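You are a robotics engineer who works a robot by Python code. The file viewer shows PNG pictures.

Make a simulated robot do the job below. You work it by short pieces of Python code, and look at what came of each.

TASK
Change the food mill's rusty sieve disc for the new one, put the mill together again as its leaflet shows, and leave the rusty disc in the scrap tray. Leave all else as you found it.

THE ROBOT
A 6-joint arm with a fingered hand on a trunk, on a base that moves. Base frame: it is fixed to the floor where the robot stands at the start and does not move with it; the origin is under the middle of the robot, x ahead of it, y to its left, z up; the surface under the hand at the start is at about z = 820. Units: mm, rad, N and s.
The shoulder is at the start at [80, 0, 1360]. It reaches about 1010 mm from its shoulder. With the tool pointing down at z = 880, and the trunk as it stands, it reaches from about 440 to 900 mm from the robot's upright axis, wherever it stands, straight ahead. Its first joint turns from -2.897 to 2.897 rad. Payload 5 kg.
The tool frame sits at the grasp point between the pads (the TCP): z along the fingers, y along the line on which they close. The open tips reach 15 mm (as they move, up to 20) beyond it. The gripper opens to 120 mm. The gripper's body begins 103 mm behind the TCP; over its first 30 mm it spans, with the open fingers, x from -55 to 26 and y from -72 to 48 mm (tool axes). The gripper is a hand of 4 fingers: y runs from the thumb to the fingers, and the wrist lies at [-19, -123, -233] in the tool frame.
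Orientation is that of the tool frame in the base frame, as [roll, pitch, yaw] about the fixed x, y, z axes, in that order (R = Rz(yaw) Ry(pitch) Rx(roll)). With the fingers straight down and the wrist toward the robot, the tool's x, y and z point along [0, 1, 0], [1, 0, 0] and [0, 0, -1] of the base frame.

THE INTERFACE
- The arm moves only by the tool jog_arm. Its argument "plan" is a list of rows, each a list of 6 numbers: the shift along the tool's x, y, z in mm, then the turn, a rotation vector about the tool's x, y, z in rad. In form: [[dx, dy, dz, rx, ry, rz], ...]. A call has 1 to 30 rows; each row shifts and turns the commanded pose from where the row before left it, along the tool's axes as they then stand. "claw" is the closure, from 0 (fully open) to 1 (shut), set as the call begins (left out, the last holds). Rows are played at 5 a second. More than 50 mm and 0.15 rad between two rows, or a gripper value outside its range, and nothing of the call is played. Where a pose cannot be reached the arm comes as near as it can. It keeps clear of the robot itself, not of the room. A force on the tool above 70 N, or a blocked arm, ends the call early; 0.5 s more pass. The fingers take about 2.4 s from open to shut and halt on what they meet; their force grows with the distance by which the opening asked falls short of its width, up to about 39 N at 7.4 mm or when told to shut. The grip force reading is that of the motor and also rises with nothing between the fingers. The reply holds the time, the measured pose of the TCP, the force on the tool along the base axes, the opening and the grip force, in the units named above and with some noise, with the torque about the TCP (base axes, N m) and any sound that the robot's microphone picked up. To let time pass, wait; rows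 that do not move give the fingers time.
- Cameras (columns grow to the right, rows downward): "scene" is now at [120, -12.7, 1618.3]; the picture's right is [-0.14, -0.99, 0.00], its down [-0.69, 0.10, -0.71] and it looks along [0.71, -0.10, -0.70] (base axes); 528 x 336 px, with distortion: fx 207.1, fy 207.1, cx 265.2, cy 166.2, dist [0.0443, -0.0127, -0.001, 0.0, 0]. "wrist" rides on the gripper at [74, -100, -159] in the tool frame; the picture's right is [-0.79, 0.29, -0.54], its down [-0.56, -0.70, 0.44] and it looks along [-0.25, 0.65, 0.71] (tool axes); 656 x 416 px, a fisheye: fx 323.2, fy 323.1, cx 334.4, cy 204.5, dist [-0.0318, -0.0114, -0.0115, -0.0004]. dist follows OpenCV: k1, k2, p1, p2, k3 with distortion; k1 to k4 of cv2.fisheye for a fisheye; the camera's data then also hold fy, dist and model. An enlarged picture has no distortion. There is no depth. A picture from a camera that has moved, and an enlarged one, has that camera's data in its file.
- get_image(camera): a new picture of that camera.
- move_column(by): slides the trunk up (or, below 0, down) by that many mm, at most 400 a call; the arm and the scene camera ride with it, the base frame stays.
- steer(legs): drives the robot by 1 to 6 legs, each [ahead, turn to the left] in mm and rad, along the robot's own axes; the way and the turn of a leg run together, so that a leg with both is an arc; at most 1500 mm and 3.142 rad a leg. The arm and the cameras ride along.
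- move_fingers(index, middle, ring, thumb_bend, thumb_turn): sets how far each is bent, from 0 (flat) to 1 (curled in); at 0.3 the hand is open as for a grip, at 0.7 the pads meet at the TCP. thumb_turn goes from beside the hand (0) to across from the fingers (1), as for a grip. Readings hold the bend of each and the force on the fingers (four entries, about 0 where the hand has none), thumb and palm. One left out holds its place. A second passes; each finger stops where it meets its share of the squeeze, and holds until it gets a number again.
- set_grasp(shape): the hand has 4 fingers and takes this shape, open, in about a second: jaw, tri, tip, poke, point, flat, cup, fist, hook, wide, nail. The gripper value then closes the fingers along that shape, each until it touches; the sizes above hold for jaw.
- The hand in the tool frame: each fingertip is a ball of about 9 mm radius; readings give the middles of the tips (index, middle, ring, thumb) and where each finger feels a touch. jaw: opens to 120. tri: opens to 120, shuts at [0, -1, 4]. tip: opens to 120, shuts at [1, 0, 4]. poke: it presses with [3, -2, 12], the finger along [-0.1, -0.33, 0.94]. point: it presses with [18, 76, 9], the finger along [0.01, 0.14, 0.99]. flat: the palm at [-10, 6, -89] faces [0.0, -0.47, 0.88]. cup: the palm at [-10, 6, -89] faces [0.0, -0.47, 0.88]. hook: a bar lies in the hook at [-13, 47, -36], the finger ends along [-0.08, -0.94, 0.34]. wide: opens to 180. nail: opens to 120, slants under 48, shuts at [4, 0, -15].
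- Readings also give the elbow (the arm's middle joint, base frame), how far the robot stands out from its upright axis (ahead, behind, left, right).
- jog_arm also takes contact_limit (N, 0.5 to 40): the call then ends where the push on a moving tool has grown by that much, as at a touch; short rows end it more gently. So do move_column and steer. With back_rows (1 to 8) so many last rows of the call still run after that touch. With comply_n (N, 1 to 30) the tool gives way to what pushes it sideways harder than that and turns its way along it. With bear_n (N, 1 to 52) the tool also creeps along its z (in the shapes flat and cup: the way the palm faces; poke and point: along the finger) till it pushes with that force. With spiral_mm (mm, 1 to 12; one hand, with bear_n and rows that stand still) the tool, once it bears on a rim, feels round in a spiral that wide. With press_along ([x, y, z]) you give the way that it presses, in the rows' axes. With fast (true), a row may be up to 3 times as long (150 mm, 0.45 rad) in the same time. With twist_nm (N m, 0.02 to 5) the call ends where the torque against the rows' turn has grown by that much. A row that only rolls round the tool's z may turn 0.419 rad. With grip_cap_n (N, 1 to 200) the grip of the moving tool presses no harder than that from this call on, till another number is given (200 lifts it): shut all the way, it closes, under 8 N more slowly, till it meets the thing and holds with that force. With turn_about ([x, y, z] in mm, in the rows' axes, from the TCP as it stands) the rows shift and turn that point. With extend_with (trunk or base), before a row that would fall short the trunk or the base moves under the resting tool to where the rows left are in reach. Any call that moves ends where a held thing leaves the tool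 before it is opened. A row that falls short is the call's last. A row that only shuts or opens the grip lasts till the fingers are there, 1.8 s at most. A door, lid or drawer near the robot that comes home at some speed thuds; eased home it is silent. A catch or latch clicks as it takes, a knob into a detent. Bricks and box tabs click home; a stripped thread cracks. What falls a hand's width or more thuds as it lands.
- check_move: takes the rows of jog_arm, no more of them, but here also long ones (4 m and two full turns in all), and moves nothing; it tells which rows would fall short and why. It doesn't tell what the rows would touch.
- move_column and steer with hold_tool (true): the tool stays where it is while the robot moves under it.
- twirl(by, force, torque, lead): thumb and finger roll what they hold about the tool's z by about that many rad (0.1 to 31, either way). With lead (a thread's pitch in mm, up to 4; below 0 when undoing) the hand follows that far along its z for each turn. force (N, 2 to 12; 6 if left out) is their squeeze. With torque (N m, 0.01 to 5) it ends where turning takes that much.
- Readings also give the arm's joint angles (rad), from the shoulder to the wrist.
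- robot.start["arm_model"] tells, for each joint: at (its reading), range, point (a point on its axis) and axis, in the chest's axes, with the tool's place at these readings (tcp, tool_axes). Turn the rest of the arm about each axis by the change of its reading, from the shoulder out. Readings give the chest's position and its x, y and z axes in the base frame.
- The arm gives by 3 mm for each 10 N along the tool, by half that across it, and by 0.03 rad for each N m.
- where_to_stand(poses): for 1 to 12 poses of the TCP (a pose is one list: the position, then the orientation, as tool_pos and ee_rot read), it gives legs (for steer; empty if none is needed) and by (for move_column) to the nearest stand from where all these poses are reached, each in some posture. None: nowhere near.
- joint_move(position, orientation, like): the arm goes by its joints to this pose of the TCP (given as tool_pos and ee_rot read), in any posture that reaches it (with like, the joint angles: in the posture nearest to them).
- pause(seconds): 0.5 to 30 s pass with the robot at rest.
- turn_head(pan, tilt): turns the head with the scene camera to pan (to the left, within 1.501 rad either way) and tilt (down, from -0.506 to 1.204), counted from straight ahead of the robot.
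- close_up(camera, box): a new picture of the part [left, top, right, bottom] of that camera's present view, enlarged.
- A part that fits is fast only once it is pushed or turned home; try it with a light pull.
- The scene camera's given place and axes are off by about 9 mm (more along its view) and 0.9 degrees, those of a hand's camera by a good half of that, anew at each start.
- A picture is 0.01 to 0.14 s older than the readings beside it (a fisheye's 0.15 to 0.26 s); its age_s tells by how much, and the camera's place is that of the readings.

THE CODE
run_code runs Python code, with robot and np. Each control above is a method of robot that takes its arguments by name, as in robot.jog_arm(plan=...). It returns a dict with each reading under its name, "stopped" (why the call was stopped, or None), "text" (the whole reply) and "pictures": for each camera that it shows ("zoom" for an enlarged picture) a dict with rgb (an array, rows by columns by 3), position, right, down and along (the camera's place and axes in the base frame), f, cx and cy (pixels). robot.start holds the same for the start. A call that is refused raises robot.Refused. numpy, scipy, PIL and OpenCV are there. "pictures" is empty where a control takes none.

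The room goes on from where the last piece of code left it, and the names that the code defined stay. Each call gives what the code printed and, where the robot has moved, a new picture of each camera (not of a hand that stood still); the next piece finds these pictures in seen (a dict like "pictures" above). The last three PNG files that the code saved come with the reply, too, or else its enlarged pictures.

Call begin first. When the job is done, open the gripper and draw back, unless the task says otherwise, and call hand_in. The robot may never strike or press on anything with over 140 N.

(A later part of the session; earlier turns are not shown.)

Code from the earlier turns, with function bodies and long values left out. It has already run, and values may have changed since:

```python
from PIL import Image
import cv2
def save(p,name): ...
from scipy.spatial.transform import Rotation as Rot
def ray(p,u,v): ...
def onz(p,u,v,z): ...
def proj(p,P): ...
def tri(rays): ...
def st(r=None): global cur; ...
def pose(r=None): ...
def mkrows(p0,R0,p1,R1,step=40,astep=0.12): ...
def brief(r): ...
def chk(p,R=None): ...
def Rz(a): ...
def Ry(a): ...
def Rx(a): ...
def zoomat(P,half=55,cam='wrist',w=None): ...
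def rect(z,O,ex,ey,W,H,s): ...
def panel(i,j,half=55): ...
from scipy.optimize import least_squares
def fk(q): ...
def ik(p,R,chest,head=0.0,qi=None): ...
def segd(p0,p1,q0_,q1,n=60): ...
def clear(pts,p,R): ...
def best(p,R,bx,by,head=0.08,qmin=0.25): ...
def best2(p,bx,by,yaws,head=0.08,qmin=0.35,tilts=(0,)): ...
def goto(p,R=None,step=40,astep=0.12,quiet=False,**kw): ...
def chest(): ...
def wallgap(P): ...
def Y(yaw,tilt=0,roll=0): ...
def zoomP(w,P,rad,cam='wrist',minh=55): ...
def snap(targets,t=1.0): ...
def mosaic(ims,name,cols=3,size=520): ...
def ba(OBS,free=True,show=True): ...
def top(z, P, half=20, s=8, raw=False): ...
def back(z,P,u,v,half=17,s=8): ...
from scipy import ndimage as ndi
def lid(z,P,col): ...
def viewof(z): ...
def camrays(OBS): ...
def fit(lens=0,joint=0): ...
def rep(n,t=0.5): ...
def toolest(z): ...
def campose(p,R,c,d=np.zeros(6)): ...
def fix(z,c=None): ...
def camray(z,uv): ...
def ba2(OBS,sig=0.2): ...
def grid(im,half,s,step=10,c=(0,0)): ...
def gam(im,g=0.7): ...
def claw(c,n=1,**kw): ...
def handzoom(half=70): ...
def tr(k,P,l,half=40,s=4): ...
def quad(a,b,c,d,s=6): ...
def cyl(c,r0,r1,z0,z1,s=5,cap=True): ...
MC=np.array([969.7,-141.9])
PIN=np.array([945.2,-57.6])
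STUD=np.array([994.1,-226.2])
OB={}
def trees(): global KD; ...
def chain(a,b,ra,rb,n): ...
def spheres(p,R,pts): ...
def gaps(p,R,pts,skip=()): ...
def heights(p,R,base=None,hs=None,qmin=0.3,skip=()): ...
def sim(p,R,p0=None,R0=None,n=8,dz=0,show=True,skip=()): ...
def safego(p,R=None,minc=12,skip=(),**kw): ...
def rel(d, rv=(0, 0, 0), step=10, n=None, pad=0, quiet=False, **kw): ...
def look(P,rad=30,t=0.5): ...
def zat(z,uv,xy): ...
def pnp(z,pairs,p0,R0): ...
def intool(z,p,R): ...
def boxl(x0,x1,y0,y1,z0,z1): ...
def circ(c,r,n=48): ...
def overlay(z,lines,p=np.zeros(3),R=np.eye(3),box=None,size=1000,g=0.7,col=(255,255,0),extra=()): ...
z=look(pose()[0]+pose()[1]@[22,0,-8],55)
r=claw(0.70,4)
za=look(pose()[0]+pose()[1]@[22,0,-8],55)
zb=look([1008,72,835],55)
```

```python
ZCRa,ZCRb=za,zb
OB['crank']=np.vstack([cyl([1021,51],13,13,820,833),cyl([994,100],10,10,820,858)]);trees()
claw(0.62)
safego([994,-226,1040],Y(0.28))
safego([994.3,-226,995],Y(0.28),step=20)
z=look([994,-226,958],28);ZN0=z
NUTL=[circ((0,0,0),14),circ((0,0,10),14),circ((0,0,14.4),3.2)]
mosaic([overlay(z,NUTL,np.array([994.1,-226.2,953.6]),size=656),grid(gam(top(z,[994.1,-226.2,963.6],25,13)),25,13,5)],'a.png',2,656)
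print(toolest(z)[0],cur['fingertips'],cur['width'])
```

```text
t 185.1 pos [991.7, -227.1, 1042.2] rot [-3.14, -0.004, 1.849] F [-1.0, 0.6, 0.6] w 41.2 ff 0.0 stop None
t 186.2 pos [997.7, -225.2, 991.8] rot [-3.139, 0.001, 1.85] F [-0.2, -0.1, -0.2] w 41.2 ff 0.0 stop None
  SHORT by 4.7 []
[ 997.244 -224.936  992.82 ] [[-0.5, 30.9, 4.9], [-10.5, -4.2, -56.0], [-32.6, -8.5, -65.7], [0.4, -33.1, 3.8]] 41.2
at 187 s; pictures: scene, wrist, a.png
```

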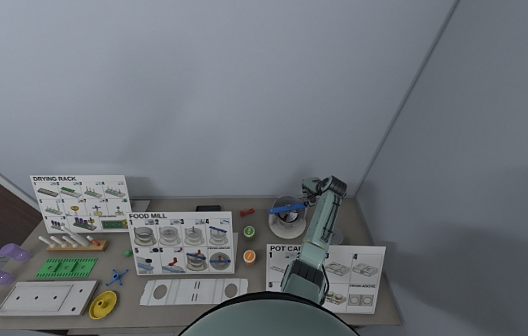

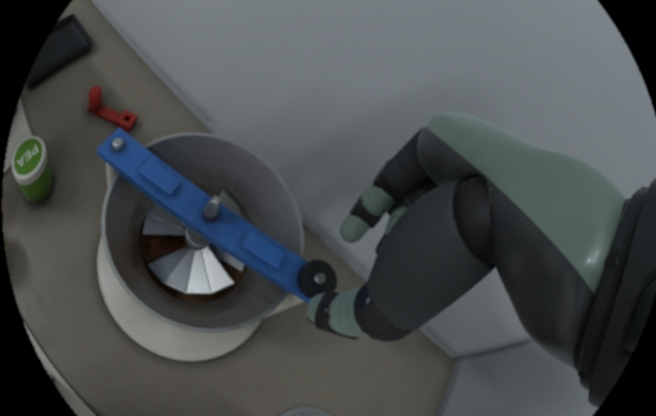

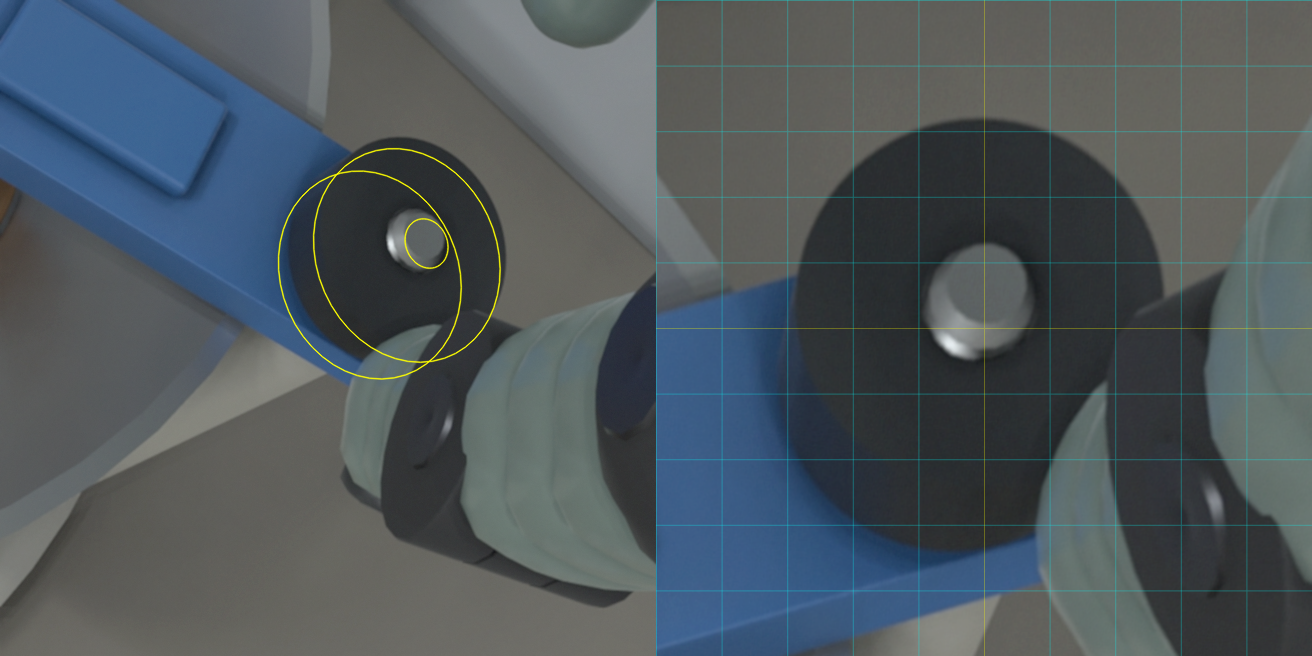

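```python
_goto=goto
def goto(p,R=None,settle=True,quiet=False,**kw):
    r=_goto(p,R,quiet=True,**kw)
    if settle and not r['stopped']: st(robot.pause(seconds=0.5))
    if not quiet: brief(cur)
    return r
rel([-1.4,-0.5,-27],step=5,contact_limit=4)
z0=look([994,-226,958],28);print(toolest(z0)[0],cur['finger forces'])
r=st(robot.twirl(by=-3.14,force=6,lead=-1.25));print(r['text'])
z1=look([994,-226,958],28)
mosaic([gam(z0['rgb'],.55),gam(z1['rgb'],.55)],'a.png',2,656)
```

```text
t 188.3 pos [994.4, -225.5, 966.1] rot [-3.139, 0.001, 1.85] F [-0.4, 0.0, 0.1] w 41.2 ff 0.1 stop None
[ 995.215 -225.847  965.838] [0.0, 0.1, 0.0, 0.1, 0.0, 0.0]
clock: 233.2
tool_pos: [1000.1, -224.3, 967.5]
ee_rot: [3.141, 0.004, 1.851]
force: [0.1, -0.9, 1.0]
mean force: [-0.1, 0.06, -0.45]
moment: [-0.02, 0.02, 0.02]
width: 32.8
finger_force: 0.1
shape: tip
bend: [0.58, 0.93, 0.95, 0.59, 1.0]
finger forces: [0.0, 0.1, 0.1, 0.0, 0.0, 0.0]
fingertips: [[1.2, 24.8, 4.8], [-12.5, -3.5, -56.1], [-32.6, -8.5, -65.7], [0.3, -26.1, 2.9]]
joint angles: [0.459, 0.473, 0.0, 1.171, 0.419, -1.14, -0.745]
elbow: [567.3, -148.6, 1210.2]
trunk travel left (down, up): [-838.0, 2.0]
robot x, y, heading: [285.1, -75.3, 0.069]
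stands out: [755.0, 296.0, 338.0, 338.0]
chest position: [286.0, -72.0, 1559.4]
chest axes: [[0.9973, 0.0741, -0.0001], [-0.0741, 0.9973, 0.0001], [0.0001, -0.0001, 1.0]]
head pan, tilt: [0.0, 0.799]
fingers rolled: -3.142
strokes: 4
at 234 s; pictures: scene, wrist, a.png
```

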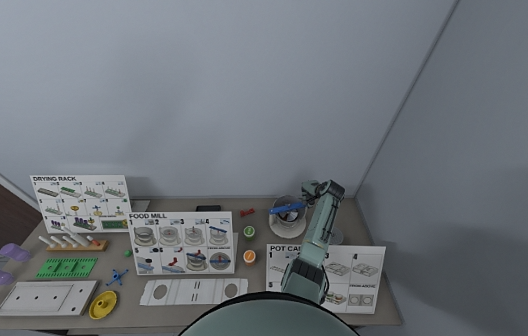

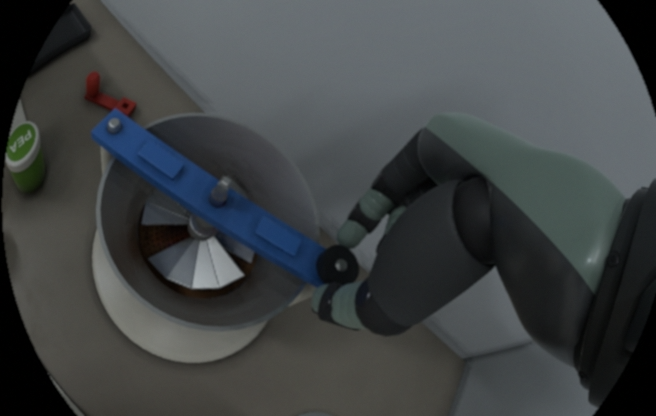

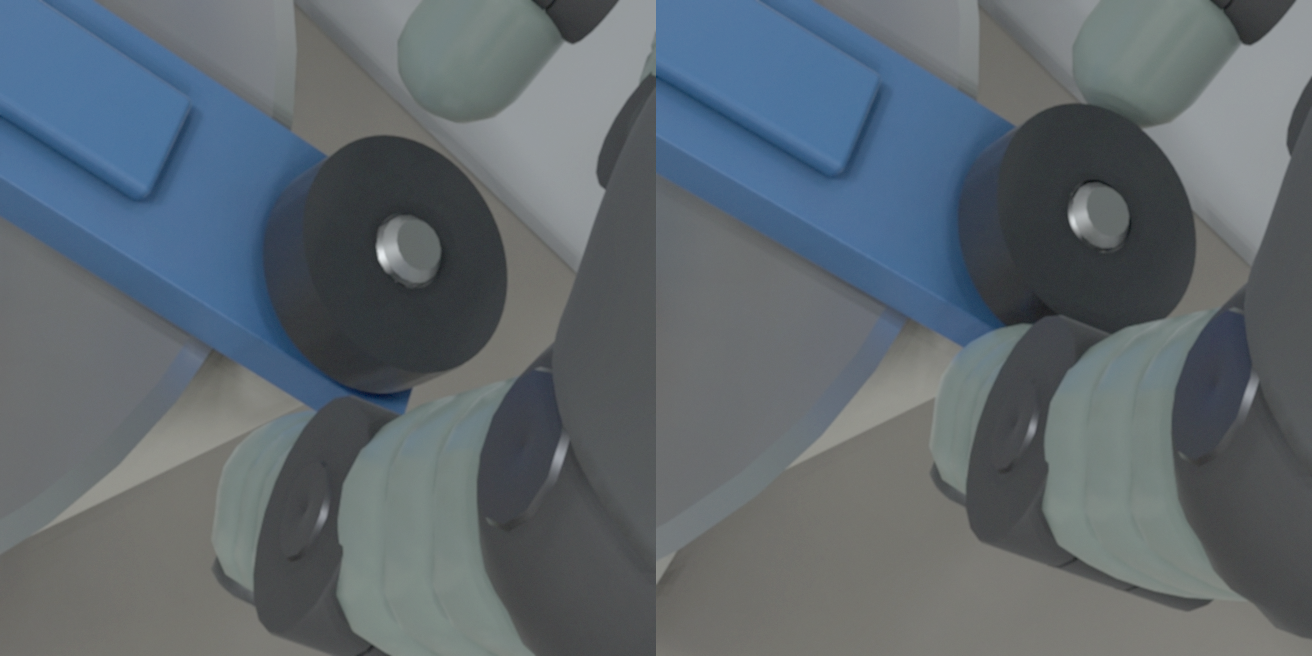

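```python
V=snap(dict(pin=([945.2,-57.6,960],28),shaft=([970.5,-141.7,970],28),stud=([994.1,-226.2,965],28)),0.5)
mosaic([grid(gam(top(V[k],P,20,12)),20,12,5) for k,P in(('pin',[945.2,-57.6,960]),('shaft',[970.5,-141.7,977.2]),('stud',[994.1,-226.2,968]))],'a.png',3,480)
print(toolest(V['w'])[0])
```

```text
[1000.326 -225.278  966.849]
at 234 s; pictures: scene, wrist, a.png
```

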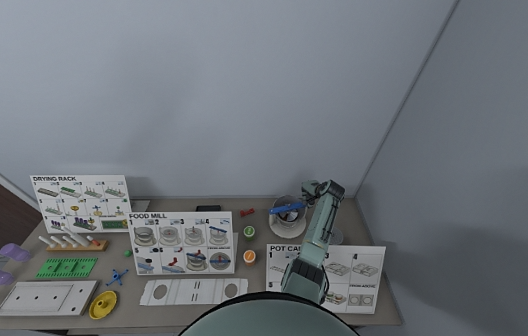

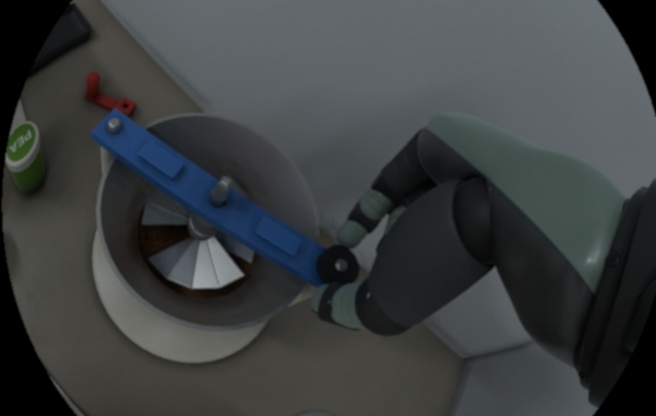

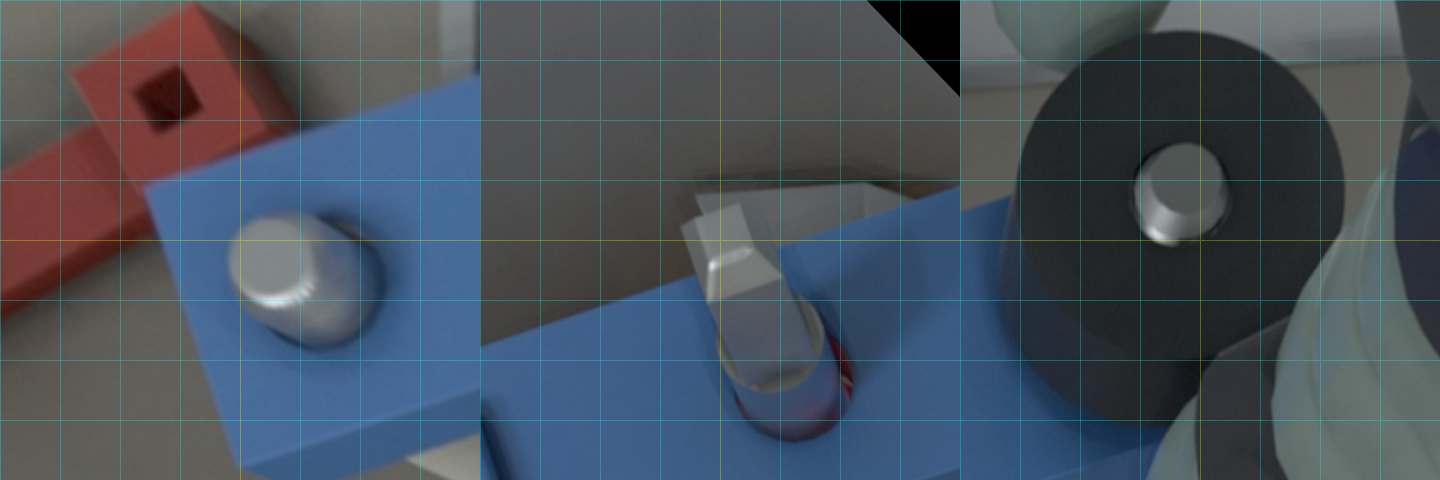

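```python
def fitcirc(z,P,r,a0=0,a1=360,win=1.5,pol=0,fixr=False,ch=None,it=3,n=90):
    # circle on the plane z=P[2]; angles in deg from +x toward +y; pol=+1: brighter outside
    zz=fix(z);im=np.asarray(z['rgb']).astype(np.float32)
    im=im.mean(2) if ch is None else im@np.array(ch,np.float32)
    im=cv2.GaussianBlur(im,(0,0),1.0);c=np.array(P[:2],float);A=np.radians(np.linspace(a0,a1,n))
    for k in range(it):
        t=np.linspace(-win,win,61);D=np.stack([np.cos(A),np.sin(A)],1)
        Q=c+D[:,None,:]*(r+t)[None,:,None];Q=np.concatenate([Q,np.full(Q.shape[:2]+(1,),P[2])],2)
        uv=proj(zz,Q.reshape(-1,3)).reshape(n,61,2).astype(np.float32)
        S=cv2.remap(im,uv[...,0],uv[...,1],cv2.INTER_LINEAR);G=ndi.gaussian_filter1d(S,1.5,axis=1,order=1,mode='nearest');G=np.abs(G) if pol==0 else G*pol
        j=G.argmax(1);E=c+D*(r+t[j])[:,None];ok=(j>1)&(j<59)
        s=least_squares(lambda x:np.linalg.norm(E[ok]-x[:2],axis=1)-(r if fixr else x[2]),np.r_[c,r],loss='cauchy',f_scale=0.1)
        c=s.x[:2];r=r if fixr else s.x[2];win=max(win*0.6,0.6)
    return np.r_[c,P[2]],r,np.median(np.abs(s.fun))
def nutrise(z,guess,zn=965.5):
    cs,rs,e1=fitcirc(z,[guess[0],guess[1],968],3.0,-110,110,1.2,pol=-1,fixr=True)
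    o=fix(z)['position'];d=(cs[:2]-o[:2])/(o[2]-968)
    cn,rn,e2=fitcirc(z,[cs[0],cs[1],zn],13.7,-75,75,2,pol=1)
    dz=(cn[:2]-cs[:2])@d/(d@d)
    print('stud',cs.round(2),round(e1,2),'nut',cn.round(2),round(rn,2),round(e2,2),'nut top z',round(zn+dz,2))
    return cs,zn+dz
nutrise(z0,[994.5,-226]);nutrise(V['stud'],[999.3,-225])
r=st(robot.twirl(by=-6.28,force=6,lead=-1.25));brief(r);print(r['text'].split('head pan')[1])
V=snap(dict(pin=([945.2,-57.6,960],28),shaft=([970.5,-141.7,970],28),stud=(pose()[0],28)),0.5)
mosaic([grid(gam(top(V[k],P,20,12),.55),20,12,5) for k,P in(('pin',[945.2,-57.6,960]),('shaft',[970.5,-141.7,977.2]),('stud',[999.3,-225,968]))],'a.png',3,480)
save(V['stud'],'b.png')
```

```text
stud [ 993.23 -225.6   968.  ] 0.04 nut [ 993.5  -225.74  965.5 ] 13.93 0.02 nut top z 965.86
stud [ 999.2  -224.95  968.  ] 0.04 nut [ 999.84 -225.23  965.5 ] 13.92 0.02 nut top z 966.36
t 286.5 pos [1014.7, -244.7, 975.7] rot [3.13, 0.031, 2.195] F [3.4, -0.7, 0.2] w 10.0 ff 5.9 stop it has come off its thread and is still held
, tilt: [0.0, 0.799]
fingers rolled: -4.974
strokes: 4
stopped: it has come off its thread and is still held
at 287 s; pictures: scene, wrist, a.png, b.png
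```

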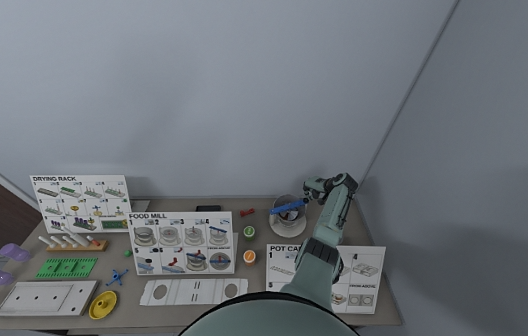

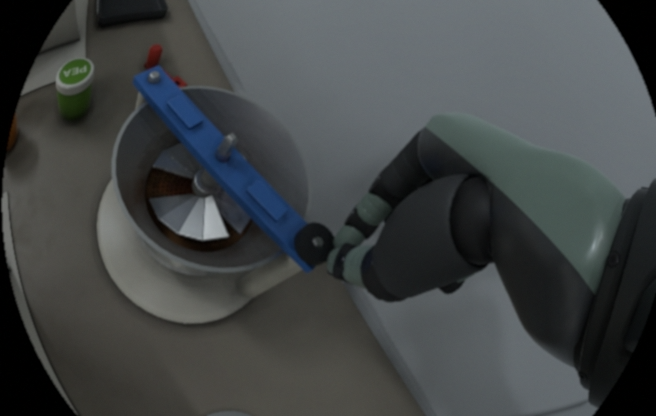

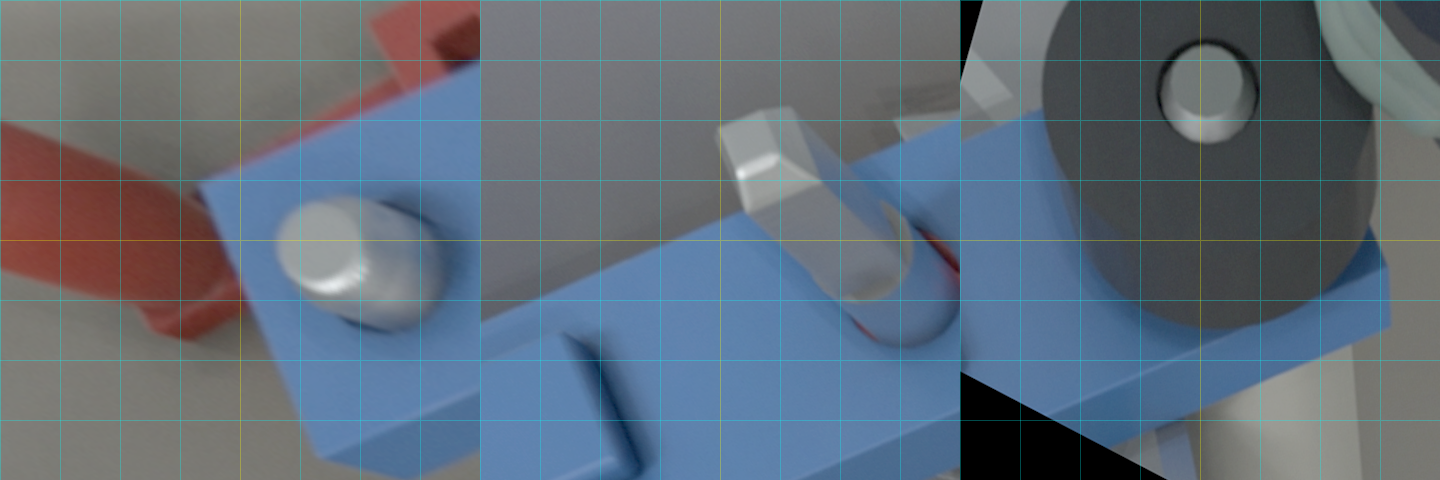

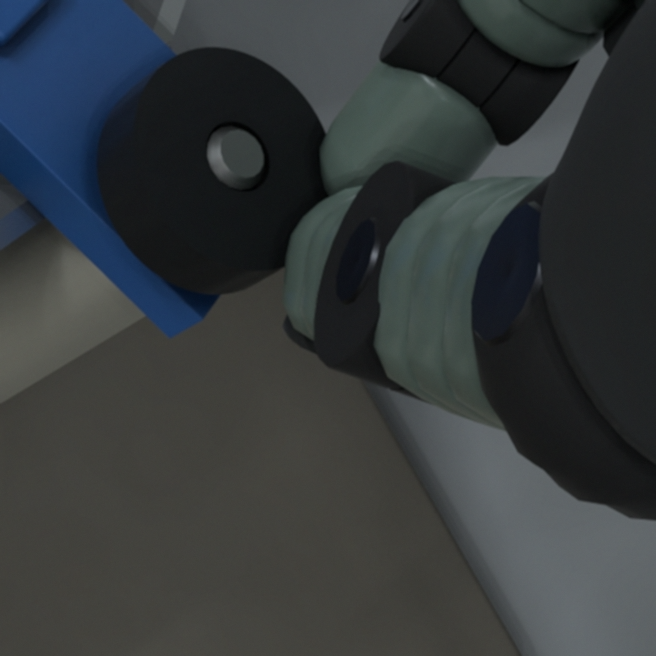

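```python
print(cur['fingertips'],cur['mean force'],cur['touch'] if 'touch' in cur else None)
nutrise(V['stud'],[1011.5,-225.6],967)
p,R=pose();rel(R@[-6,0,0],step=2);rel([0,0,30],step=10)
claw(0.62,2,grip_cap_n=8)
safego([1000,-226,1030],Y(0.28))
MT=dict(pin=([944,-64,960],28),shaft=([978,-145,970],28),stud=([1011,-226,965],28))
Va=snap(MT,0.5)
safego([1000,-226,1030],Y(-0.7));Vb=snap(MT,0.5)
mosaic([grid(gam(top(V[k],P,20,12),.55),20,12,5) for V in(Va,Vb) for k,P in(('pin',[944,-64,960]),('shaft',[978,-145,977.2]),('stud',[1011,-226,968]))],'a.png',3,480)
```

```text
[[2.0, 16.9, 3.2], [-11.1, -3.3, -70.0], [-33.4, -6.0, -77.2], [1.3, 3.9, 0.3]] [3.59, -0.84, 0.48] None
stud [1012.54 -225.49  968.  ] 0.02 nut [1012.93 -225.23  967.  ] 13.53 0.06 nut top z 967.52
t 287.8 pos [1014.6, -245.5, 979.0] rot [3.123, 0.031, 2.195] F [2.1, 0.8, 2.3] w 3.5 ff 0.1 stop stopped in row 2: the held thing left the tool; the commanded pose is now the measured one
t 289.6 pos [1014.2, -245.5, 1006.8] rot [3.128, 0.029, 2.196] F [0.1, 0.0, 1.0] w 0.1 ff 18.2 stop None
t 292.6 pos [1000.2, -226.5, 1029.9] rot [3.138, 0.003, 1.853] F [0.9, 1.8, -0.4] w 45.6 ff 0.1 stop None
t 295.7 pos [999.2, -223.6, 1030.4] rot [3.14, 0.0, 0.867] F [-0.1, 0.5, 0.0] w 45.6 ff 0.0 stop None
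at 296 s; pictures: scene, wrist, a.png
```

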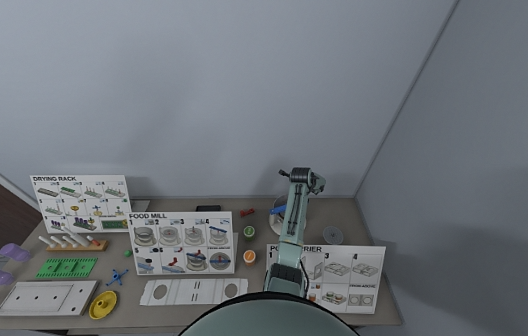

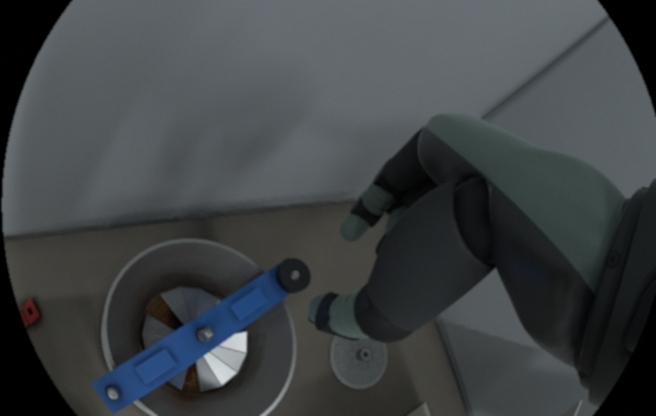

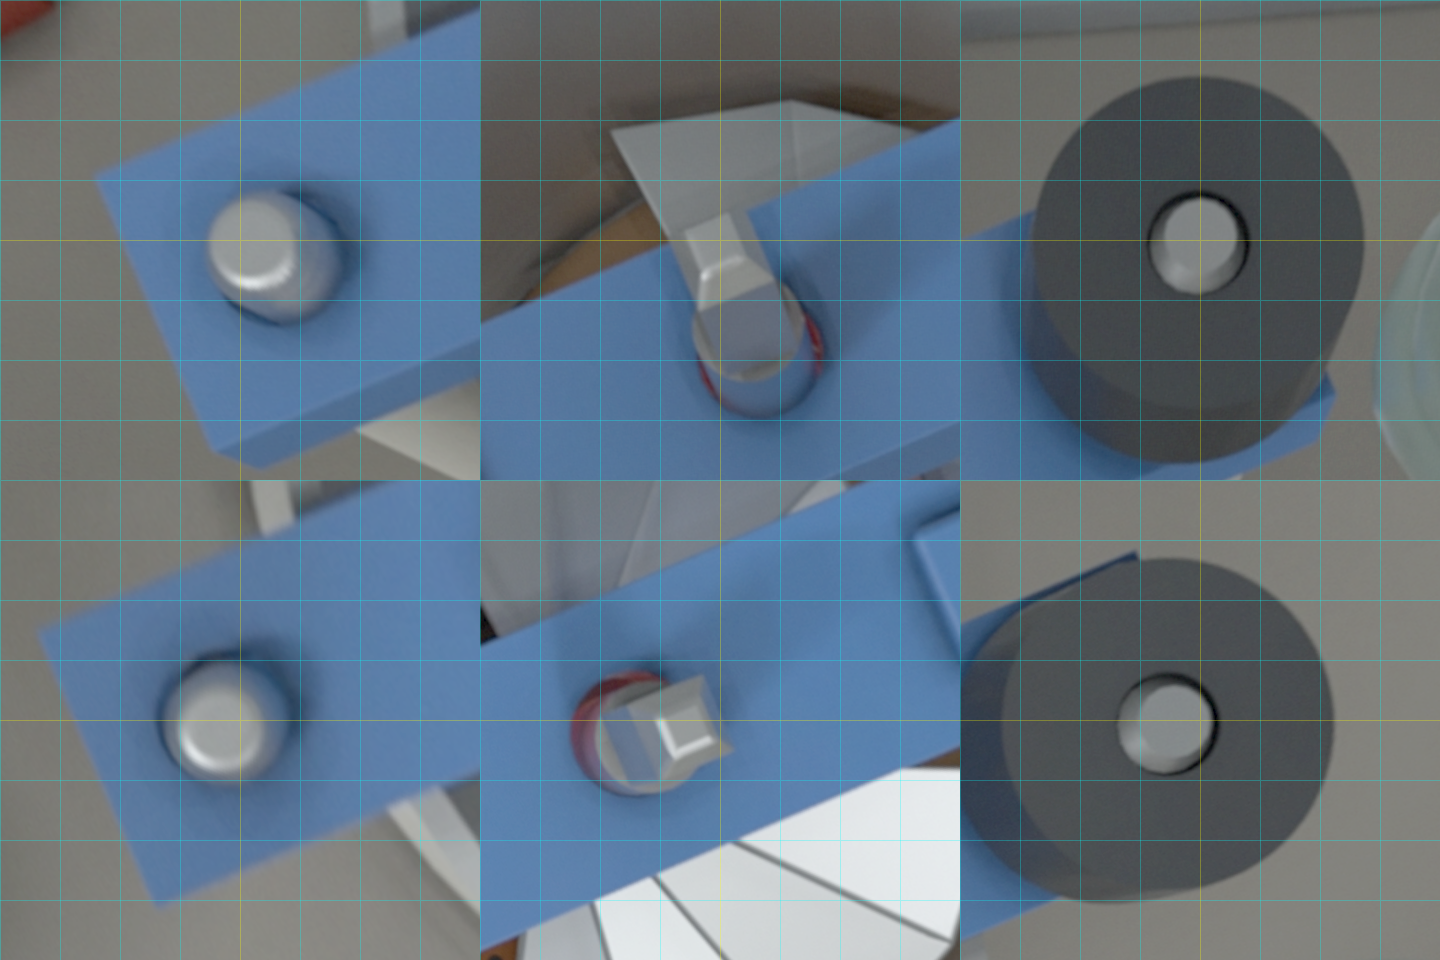

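```python
def setmill(pin,stud):
    global PIN,STUD,MC,MA
    PIN=np.array(pin,float);STUD=np.array(stud,float);MC=(PIN+STUD)/2;d=(STUD-PIN)/np.linalg.norm(STUD-PIN);n=np.array([-d[1],d[0]]);MA=np.arctan2(n[1],n[0])
    OB['mill']=np.vstack([cyl(MC,50,79,895,945,cap=False),cyl(MC,100,100,820,828),cyl(PIN,10,10,828,946),cyl(STUD,10,10,828,946),cyl(PIN,5,5,946,960),cyl(STUD,4,4,946,968)])
    if 'bridge' in OB: OB['bridge']=quad(*[np.r_[MC+a*d*101+b*n*13,954] for a,b in((-1,-1),(-1,1),(1,1),(1,-1))],4)
    if 'nut' in OB: OB['nut']=cyl(STUD,14,14,954,966)
    if 'shaft' in OB: OB['shaft']=cyl(MC,6,4,915,977)
    trees();print('mill',MC.round(1),round(MA,3))
setmill([943.6,-63.7],[1011.1,-225])
PC=np.array([0.5,-0.8,4.1])   # pinch middle in the tool frame
TILT=0.035
print((Y(0,TILT)@np.array([[0,22,4.9],[0,-23,3.3]]).T).T)
def findnut(z,g,zn,rn=13.93):
    # nut's top circle; the far half is seen against the background
    o=fix(z)['position'];a=np.degrees(np.arctan2(g[1]-o[1],g[0]-o[0]))
    c,r,e=fitcirc(z,[g[0],g[1],zn],4.15,0,360,2.5,pol=0)
    c2,r2,e2=fitcirc(z,[g[0],g[1],zn],rn,a-85,a+85,3.5,pol=1,it=4)
    c3,r3,e3=fitcirc(z,c2,rn,a-85,a+85,1,pol=1,fixr=True)
    return c3,r2,e3
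safego([1011,-225,1030],Y(-0.6,TILT))
safego([1011,-225,985],Y(-0.6,TILT),step=15)
z=look([1011,-225,962],26);c,r_,e=findnut(z,[1011,-225],967.3);p,R=toolest(z);print(c,r_,e,p+R@PC)
Image.fromarray(overlay(z,[circ(c,13.93)],size=656,g=.55)).save('a.png')
```

```text
mill [ 977.4 -144.4] 0.396
[[ 21.815   0.     -5.667]
 [-23.101   0.     -2.493]]
t 297.5 pos [1012.2, -224.5, 1030.9] rot [-3.102, 0.002, 0.972] F [0.3, 0.2, 0.3] w 45.6 ff 0.0 stop None
t 299.3 pos [1011.4, -225.1, 983.5] rot [-3.106, -0.003, 0.972] F [-0.8, -0.6, 0.0] w 45.6 ff 0.1 stop None
[1011.241 -224.754  967.3  ] 13.863855274350337 0.025923100507967867 [1010.528 -224.612  979.405]
at 300 s; pictures: scene, wrist, a.png
```

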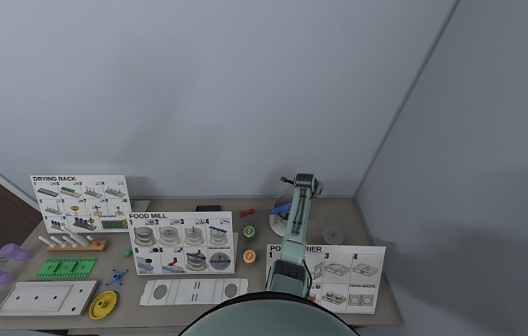

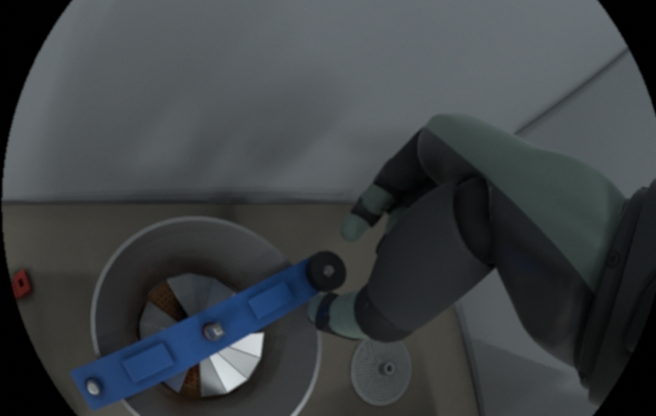

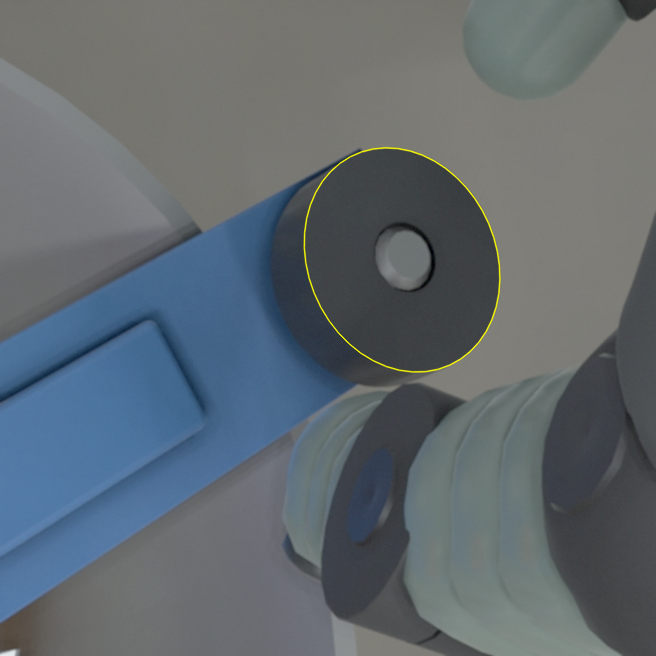

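```python
TILT=-0.035
def toolrel(dp,R1,step=5,astep=0.05,**kw):
    # shift by dp (base axes) and turn to R1, both from the commanded pose
    p0,R0=pose();return st(robot.jog_arm(plan=mkrows(p0,R0,p0+np.array(dp,float),R1,step,astep),**kw))
pp=p+R@PC
r=toolrel([c[0]-pp[0],c[1]-pp[1],964.8-pp[2]],Y(-0.6,TILT),step=3,contact_limit=3);brief(r)
def centre(zn,g=None,show=True):
    p,R=pose();g=(p+R@PC)[:2] if g is None else g
    z=look([g[0],g[1],zn-4],26);c,r_,e=findnut(z,g,zn);p,R=toolest(z);pp=p+R@PC
    if show: print('nut',c.round(1),'r',round(r_,2),'e',round(e,2),'pinch',pp.round(1),'F',cur['mean force'])
    return z,c,pp,r_,e
z,c,pp,r_,e=centre(967.3)
rel([c[0]-pp[0],c[1]-pp[1],0],n=1,pad=1)
z,c,pp,r_,e=centre(967.3)
r=claw(1.0,6,grip_cap_n=7);brief(r);print(r['fingertips'],r['finger forces'],r.get('touch'),r.get('mean force'))
def turn(a,dz=0,astep=0.05,about=None,**kw):
    # turn about the upright through the pinch middle
    p0,R0=pose();n=int(np.ceil(abs(a)/astep));ax=R0.T@np.array([0,0,1.])
    about=PC if about is None else about
    dR=Rot.from_rotvec(ax*a/n).as_matrix();sh=about-dR@about+ax*dz/n
    row=[float(x) for x in list(sh)+list(ax*a/n)]
    while n>0:
        r=st(robot.jog_arm(plan=[row]*min(n,30),**kw));n-=30
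        if r['stopped']: break
    return r
ims=[z]
for i in range(3):
    r=turn(0.4,0.08);brief(r)
    z,c,pp,r_,e=centre(967.4);print(cur['fingertips'],cur['finger forces'],cur['moment']);ims.append(z)
mosaic([gam(i['rgb'],.55) for i in ims],'a.png',4,440)
```

```text
t 301.2 pos [1011.3, -226.1, 969.0] rot [3.109, -0.001, 0.964] F [0.9, -0.7, -0.1] w 45.6 ff 0.0 stop None
nut [1011.  -224.7  967.3] r 13.84 e 0.02 pinch [1011.2 -225.6  964.6] F [0.44, -0.19, -0.38]
t 302.1 pos [1009.1, -224.1, 968.9] rot [3.109, -0.001, 0.964] F [0.9, 0.4, 0.4] w 45.6 ff 0.0 stop None
nut [1011.3 -223.8  967.3] r 13.86 e 0.03 pinch [1010.2 -223.5  964.8] F [0.07, 0.02, 0.02]
t 305.2 pos [1010.2, -225.1, 968.6] rot [3.11, 0.001, 0.967] F [1.6, -2.0, 0.4] w 22.3 ff 7.1 stop None
[[1.3, 20.1, 5.3], [-10.6, -5.1, -68.9], [-33.1, -5.5, -76.8], [-0.6, -22.3, 2.6]] [8.3, 0.0, 0.0, 0.0, 6.9, 0.0] [[1.1, 13.4, 5.0], None, None, [1.6, -17.9, 5.9]] [0.68, -0.82, 0.26]
t 307.1 pos [1010.5, -225.1, 968.4] rot [3.103, 0.003, 1.369] F [1.2, -2.5, 0.8] w 22.5 ff 7.2 stop None
nut [1010.4 -224.5  967.4] r 13.89 e 0.05 pinch [1010.3 -224.8  964.6] F [0.9, -2.32, 0.46]
[[1.3, 20.1, 5.3], [-10.6, -3.1, -68.9], [-32.7, -5.0, -77.9], [1.0, -22.1, 2.5]] [7.1, 0.0, 0.0, 0.0, 6.5, 0.0] [0.01, 0.03, -0.03]
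t 309.7 pos [1010.4, -224.8, 968.6] rot [3.103, 0.003, 1.766] F [2.1, -0.1, 0.8] w 22.4 ff 6.7 stop None
nut [1009.9 -224.4  967.4] r 13.86 e 0.05 pinch [1009.9 -224.8  964.4] F [1.81, -0.37, 0.19]
[[1.3, 20.1, 5.3], [-10.6, -3.1, -68.9], [-32.7, -5.0, -77.9], [0.0, -21.8, 2.7]] [7.9, 0.0, 0.1, 0.0, 6.0, 0.1] [-0.01, -0.01, -0.02]
t 312.0 pos [1011.0, -224.8, 970.6] rot [3.101, 0.008, 2.165] F [-0.1, -0.4, 0.6] w 22.3 ff 7.4 stop None
nut [1010.2 -224.6  967.4] r 13.89 e 0.05 pinch [1009.8 -225.   965.5] F [-0.12, 0.02, -0.11]
[[1.3, 20.1, 5.3], [-10.6, -3.1, -68.9], [-32.7, -5.0, -77.9], [0.0, -21.8, 2.7]] [6.7, 0.0, 0.0, 0.1, 6.9, 0.0] [0.0, 0.02, -0.03]
at 313 s; pictures: scene, wrist, a.png
```

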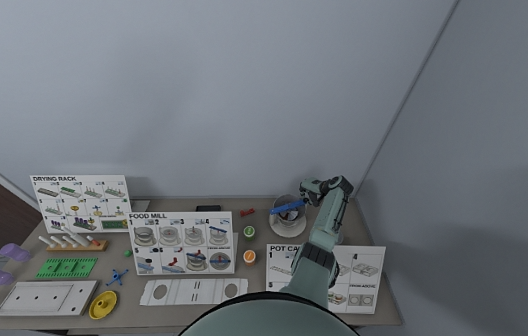

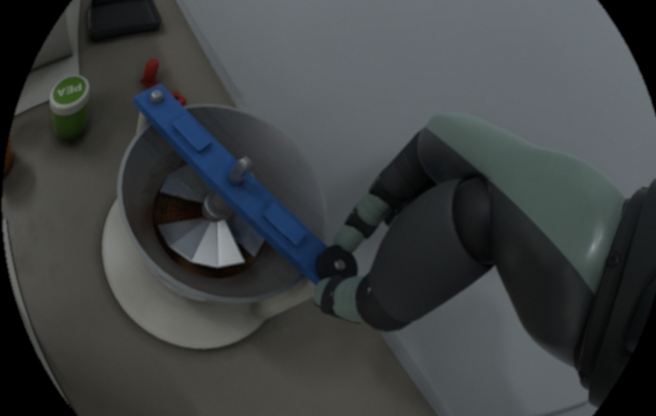

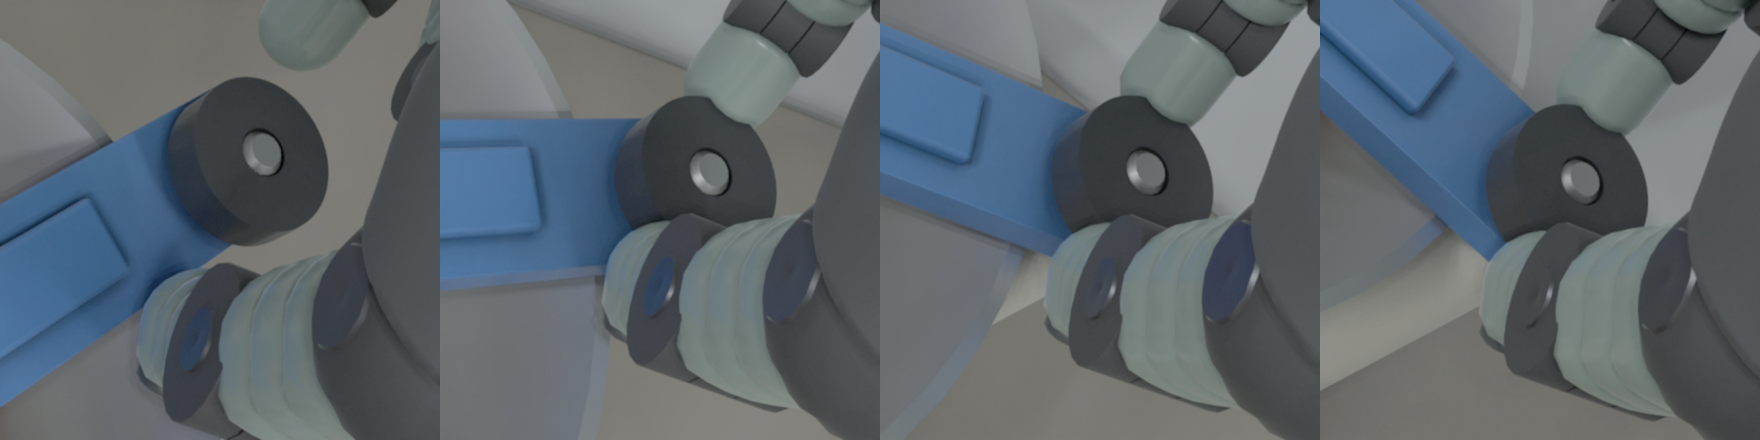

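```python
import time
def yawnow():
    R=pose()[1];return np.arctan2(R[1,0],R[0,0])-np.pi/2
def wrap(a): return (a+np.pi)%(2*np.pi)-np.pi
ZN=967.55;TURN=0.0;NLOG=[]
OPEN=0.68
def regrip(a0,grip=7,depth=2.9):
    global ZN
    claw(OPEN,3)
    a=wrap(a0-yawnow())
    if abs(a)>0.02: turn(a,0,astep=0.13)
    for k in range(3):
        z,c,pp,r_,e=centre(ZN,show=False)
        if e>0.12 or abs(r_-13.88)>0.35 or np.linalg.norm(c[:2]-pp[:2])>4: 
            save(z,'a.png');raise RuntimeError('nut fit %s %s %s %s'%(c,pp,r_,e))
        d=np.r_[c[:2]-pp[:2],ZN-depth-pp[2]]
        if np.linalg.norm(d[:2])<0.55 and abs(d[2])<0.9 or k==2: break
        d[2]=d[2]*0.6 if abs(d[2])>0.5 else 0
        R=pose()[1];Rw=Y(wrap(yawnow()),TILT);rv=Rot.from_matrix(Rw@R.T).as_rotvec()
        rel(d*[.9,.9,1],rv*(0.7 if np.linalg.norm(rv)>0.008 else 0),n=1,pad=1,quiet=True)
    r=claw(1.0,6,grip_cap_n=grip)
    return z,c,pp,r_,r
def stroke(a0,a1,grip=7):
    global ZN,TURN
    z,c,pp,r_,r=regrip(a0,grip);w0=r['width'];F0=r.get('mean force')
    a=a1-a0;dz=a/2/np.pi*1.25;Fm=0
    for k in range(3):
        r=turn(a/3,dz/3,astep=0.06);Fm=max(Fm,np.linalg.norm(r['force']))
        if r['stopped'] or np.linalg.norm(r['force'])>6 or abs(r['width']-w0)>2.5: brief(r);raise RuntimeError('stroke')
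    ZN+=dz;TURN+=a;NLOG.append(z)
    print('turn %.1f ZN %.1f nut %s r %.2f w %.1f %.1f F0 %s Fmax %.1f Mz %s'%(TURN,ZN,c[:2].round(1),r_,w0,r['width'],F0,Fm,r['moment'][2]))
for y_ in(-1.25,1.0): sim([1010,-225,969],Y(y_,TILT),skip=('nut',))
t0=time.time()
for i in range(4): stroke(-0.7,1.0)
claw(OPEN,3);z,c,pp,r_,e=centre(ZN);print(time.time()-t0)
mosaic([gam(i['rgb'],.55) for i in NLOG[-3:]+[z]],'a.png',4,440)
```

```text
gaps {'hand': (28, 'mill'), 'wrist': (119, 'wall'), 'fore': (68, 'pc'), 'up': (135, 'pc')} ikerr 0.0 q [ 0.14  0.54  0.    1.04 -0.64 -1.34  1.25]
gaps {'hand': (28, 'mill'), 'wrist': (116, 'wall'), 'fore': (96, 'pc'), 'up': (153, 'pc')} ikerr 0.0 q [ 0.52  0.85  0.    0.47  0.71 -1.3  -1.63]
turn 1.7 ZN 967.9 nut [1011.7 -223.9] r 13.87 w 23.0 21.4 F0 [-1.94, -0.69, 0.1] Fmax 2.6 Mz -0.02
turn 3.4 ZN 968.2 nut [1011.5 -222.9] r 13.83 w 20.5 18.6 F0 [-1.54, -0.61, 0.04] Fmax 2.5 Mz -0.04
turn 5.1 ZN 968.6 nut [1011.3 -224.4] r 13.85 w 19.9 20.2 F0 [-1.99, -0.51, 0.26] Fmax 2.2 Mz -0.04
turn 6.8 ZN 968.9 nut [1011.1 -223.7] r 13.79 w 19.0 20.1 F0 [-1.21, -0.75, -0.11] Fmax 1.7 Mz -0.02
nut [1010.8 -225.2  968.9] r 13.84 e 0.04 pinch [1010.6 -225.7  964.9] F [-0.36, 0.14, -0.16]
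125.60949110984802
at 384 s; pictures: scene, wrist, a.png
```

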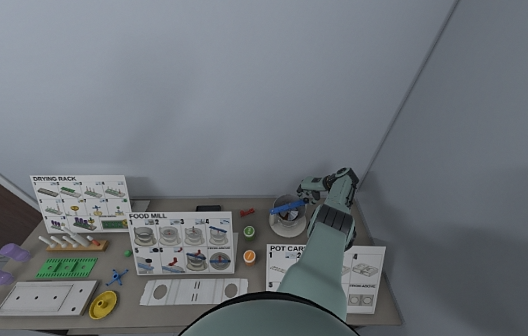

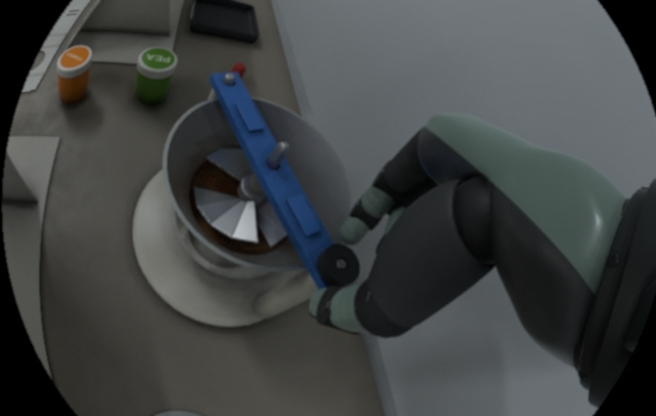

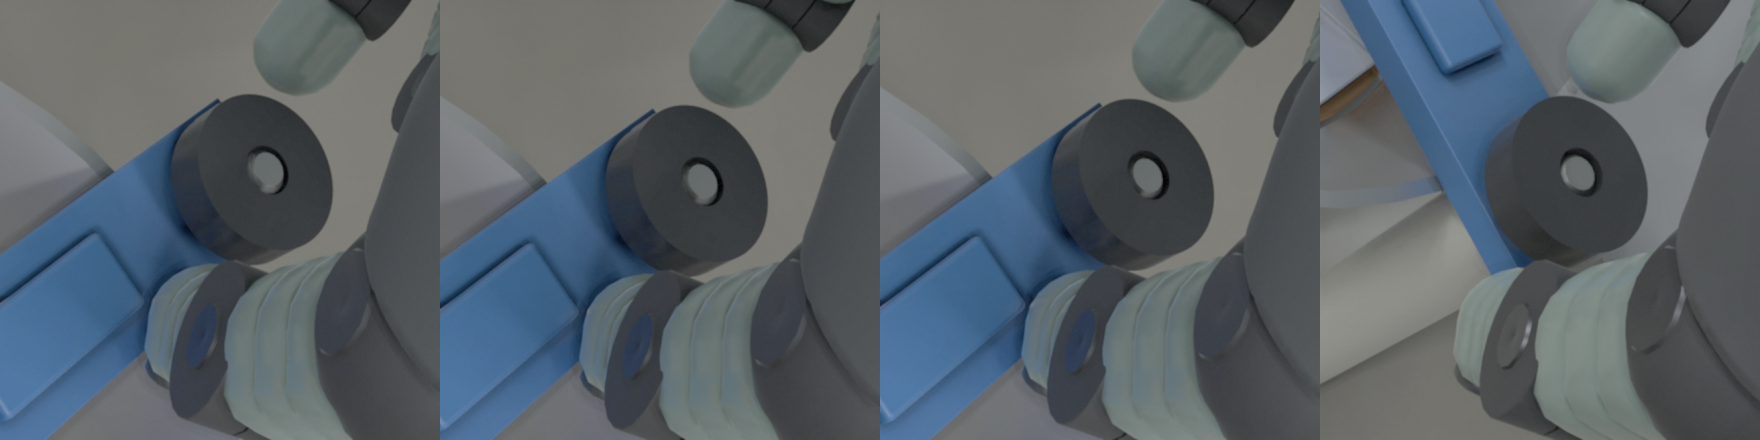

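```python
print(cur['fingertips'],cur['width'],cur['bend'])
z,c,pp,r_,r=regrip(-0.7,7,3.5);print(c,pp);brief(r);print(r['fingertips'],r['finger forces'],r.get('touch'),r.get('mean force'),r['bend'])
z2,c,pp,r_,e=centre(ZN);print(cur['fingertips'],cur['width'],cur.get('touch'))
p,R=toolest(z2)
def balls(z,tips,r=9):
    p,R=toolest(z);o=fix(z)['position'];L=[]
    for t in tips:
        C=p+R@np.array(t);d=C-o;d/=np.linalg.norm(d);a=np.cross(d,[0,0,1]);a/=np.linalg.norm(a);b=np.cross(d,a);A=np.linspace(0,2*np.pi,49)[:,None]
        L.append(C+r*(np.cos(A)*a+np.sin(A)*b))
    return L
Image.fromarray(np.hstack([overlay(z,balls(z,[[0.6,28,5],[0,-29,3.4]]),size=656,g=.55),overlay(z2,[circ(c,13.9)]+balls(z2,[cur['fingertips'][0],cur['fingertips'][3]]),size=656,g=.55)])).save('a.png')
```

```text
[[-0.1, 28.6, 4.9], [-11.8, -3.2, -55.9], [-32.9, -7.7, -66.3], [0.6, -28.9, 3.8]] 37.8 [0.56, 0.93, 0.95, 0.58, 1.0]
[1011.444 -223.661  968.903] [1011.416 -223.679  964.959]
t 392.4 pos [1009.5, -225.4, 970.1] rot [3.112, -0.005, 0.878] F [-0.9, -1.9, -0.3] w 20.6 ff 7.9 stop None
[[1.7, 20.0, 5.4], [-11.0, -2.9, -69.4], [-33.1, -5.7, -76.7], [-1.6, -21.3, 4.9]] [6.7, 0.1, 0.0, 0.0, 7.9, 0.0] [[0.7, 14.1, 4.7], None, None, [-0.2, -19.3, 8.4]] [-1.31, -0.97, 0.3] [0.61, 1.0, 1.0, 0.63, 1.0]
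nut [1010.6 -224.2  968.9] r 13.86 e 0.04 pinch [1009.8 -224.5  965.7] F [-1.17, -2.41, 0.32]
[[1.7, 20.0, 5.4], [-11.0, -2.9, -69.4], [-32.5, -5.0, -77.8], [-1.6, -21.3, 4.9]] 20.5 [[1.6, 14.2, 5.5], None, None, [-0.5, -18.8, 9.4]]
at 393 s; pictures: scene, wrist, a.png
```

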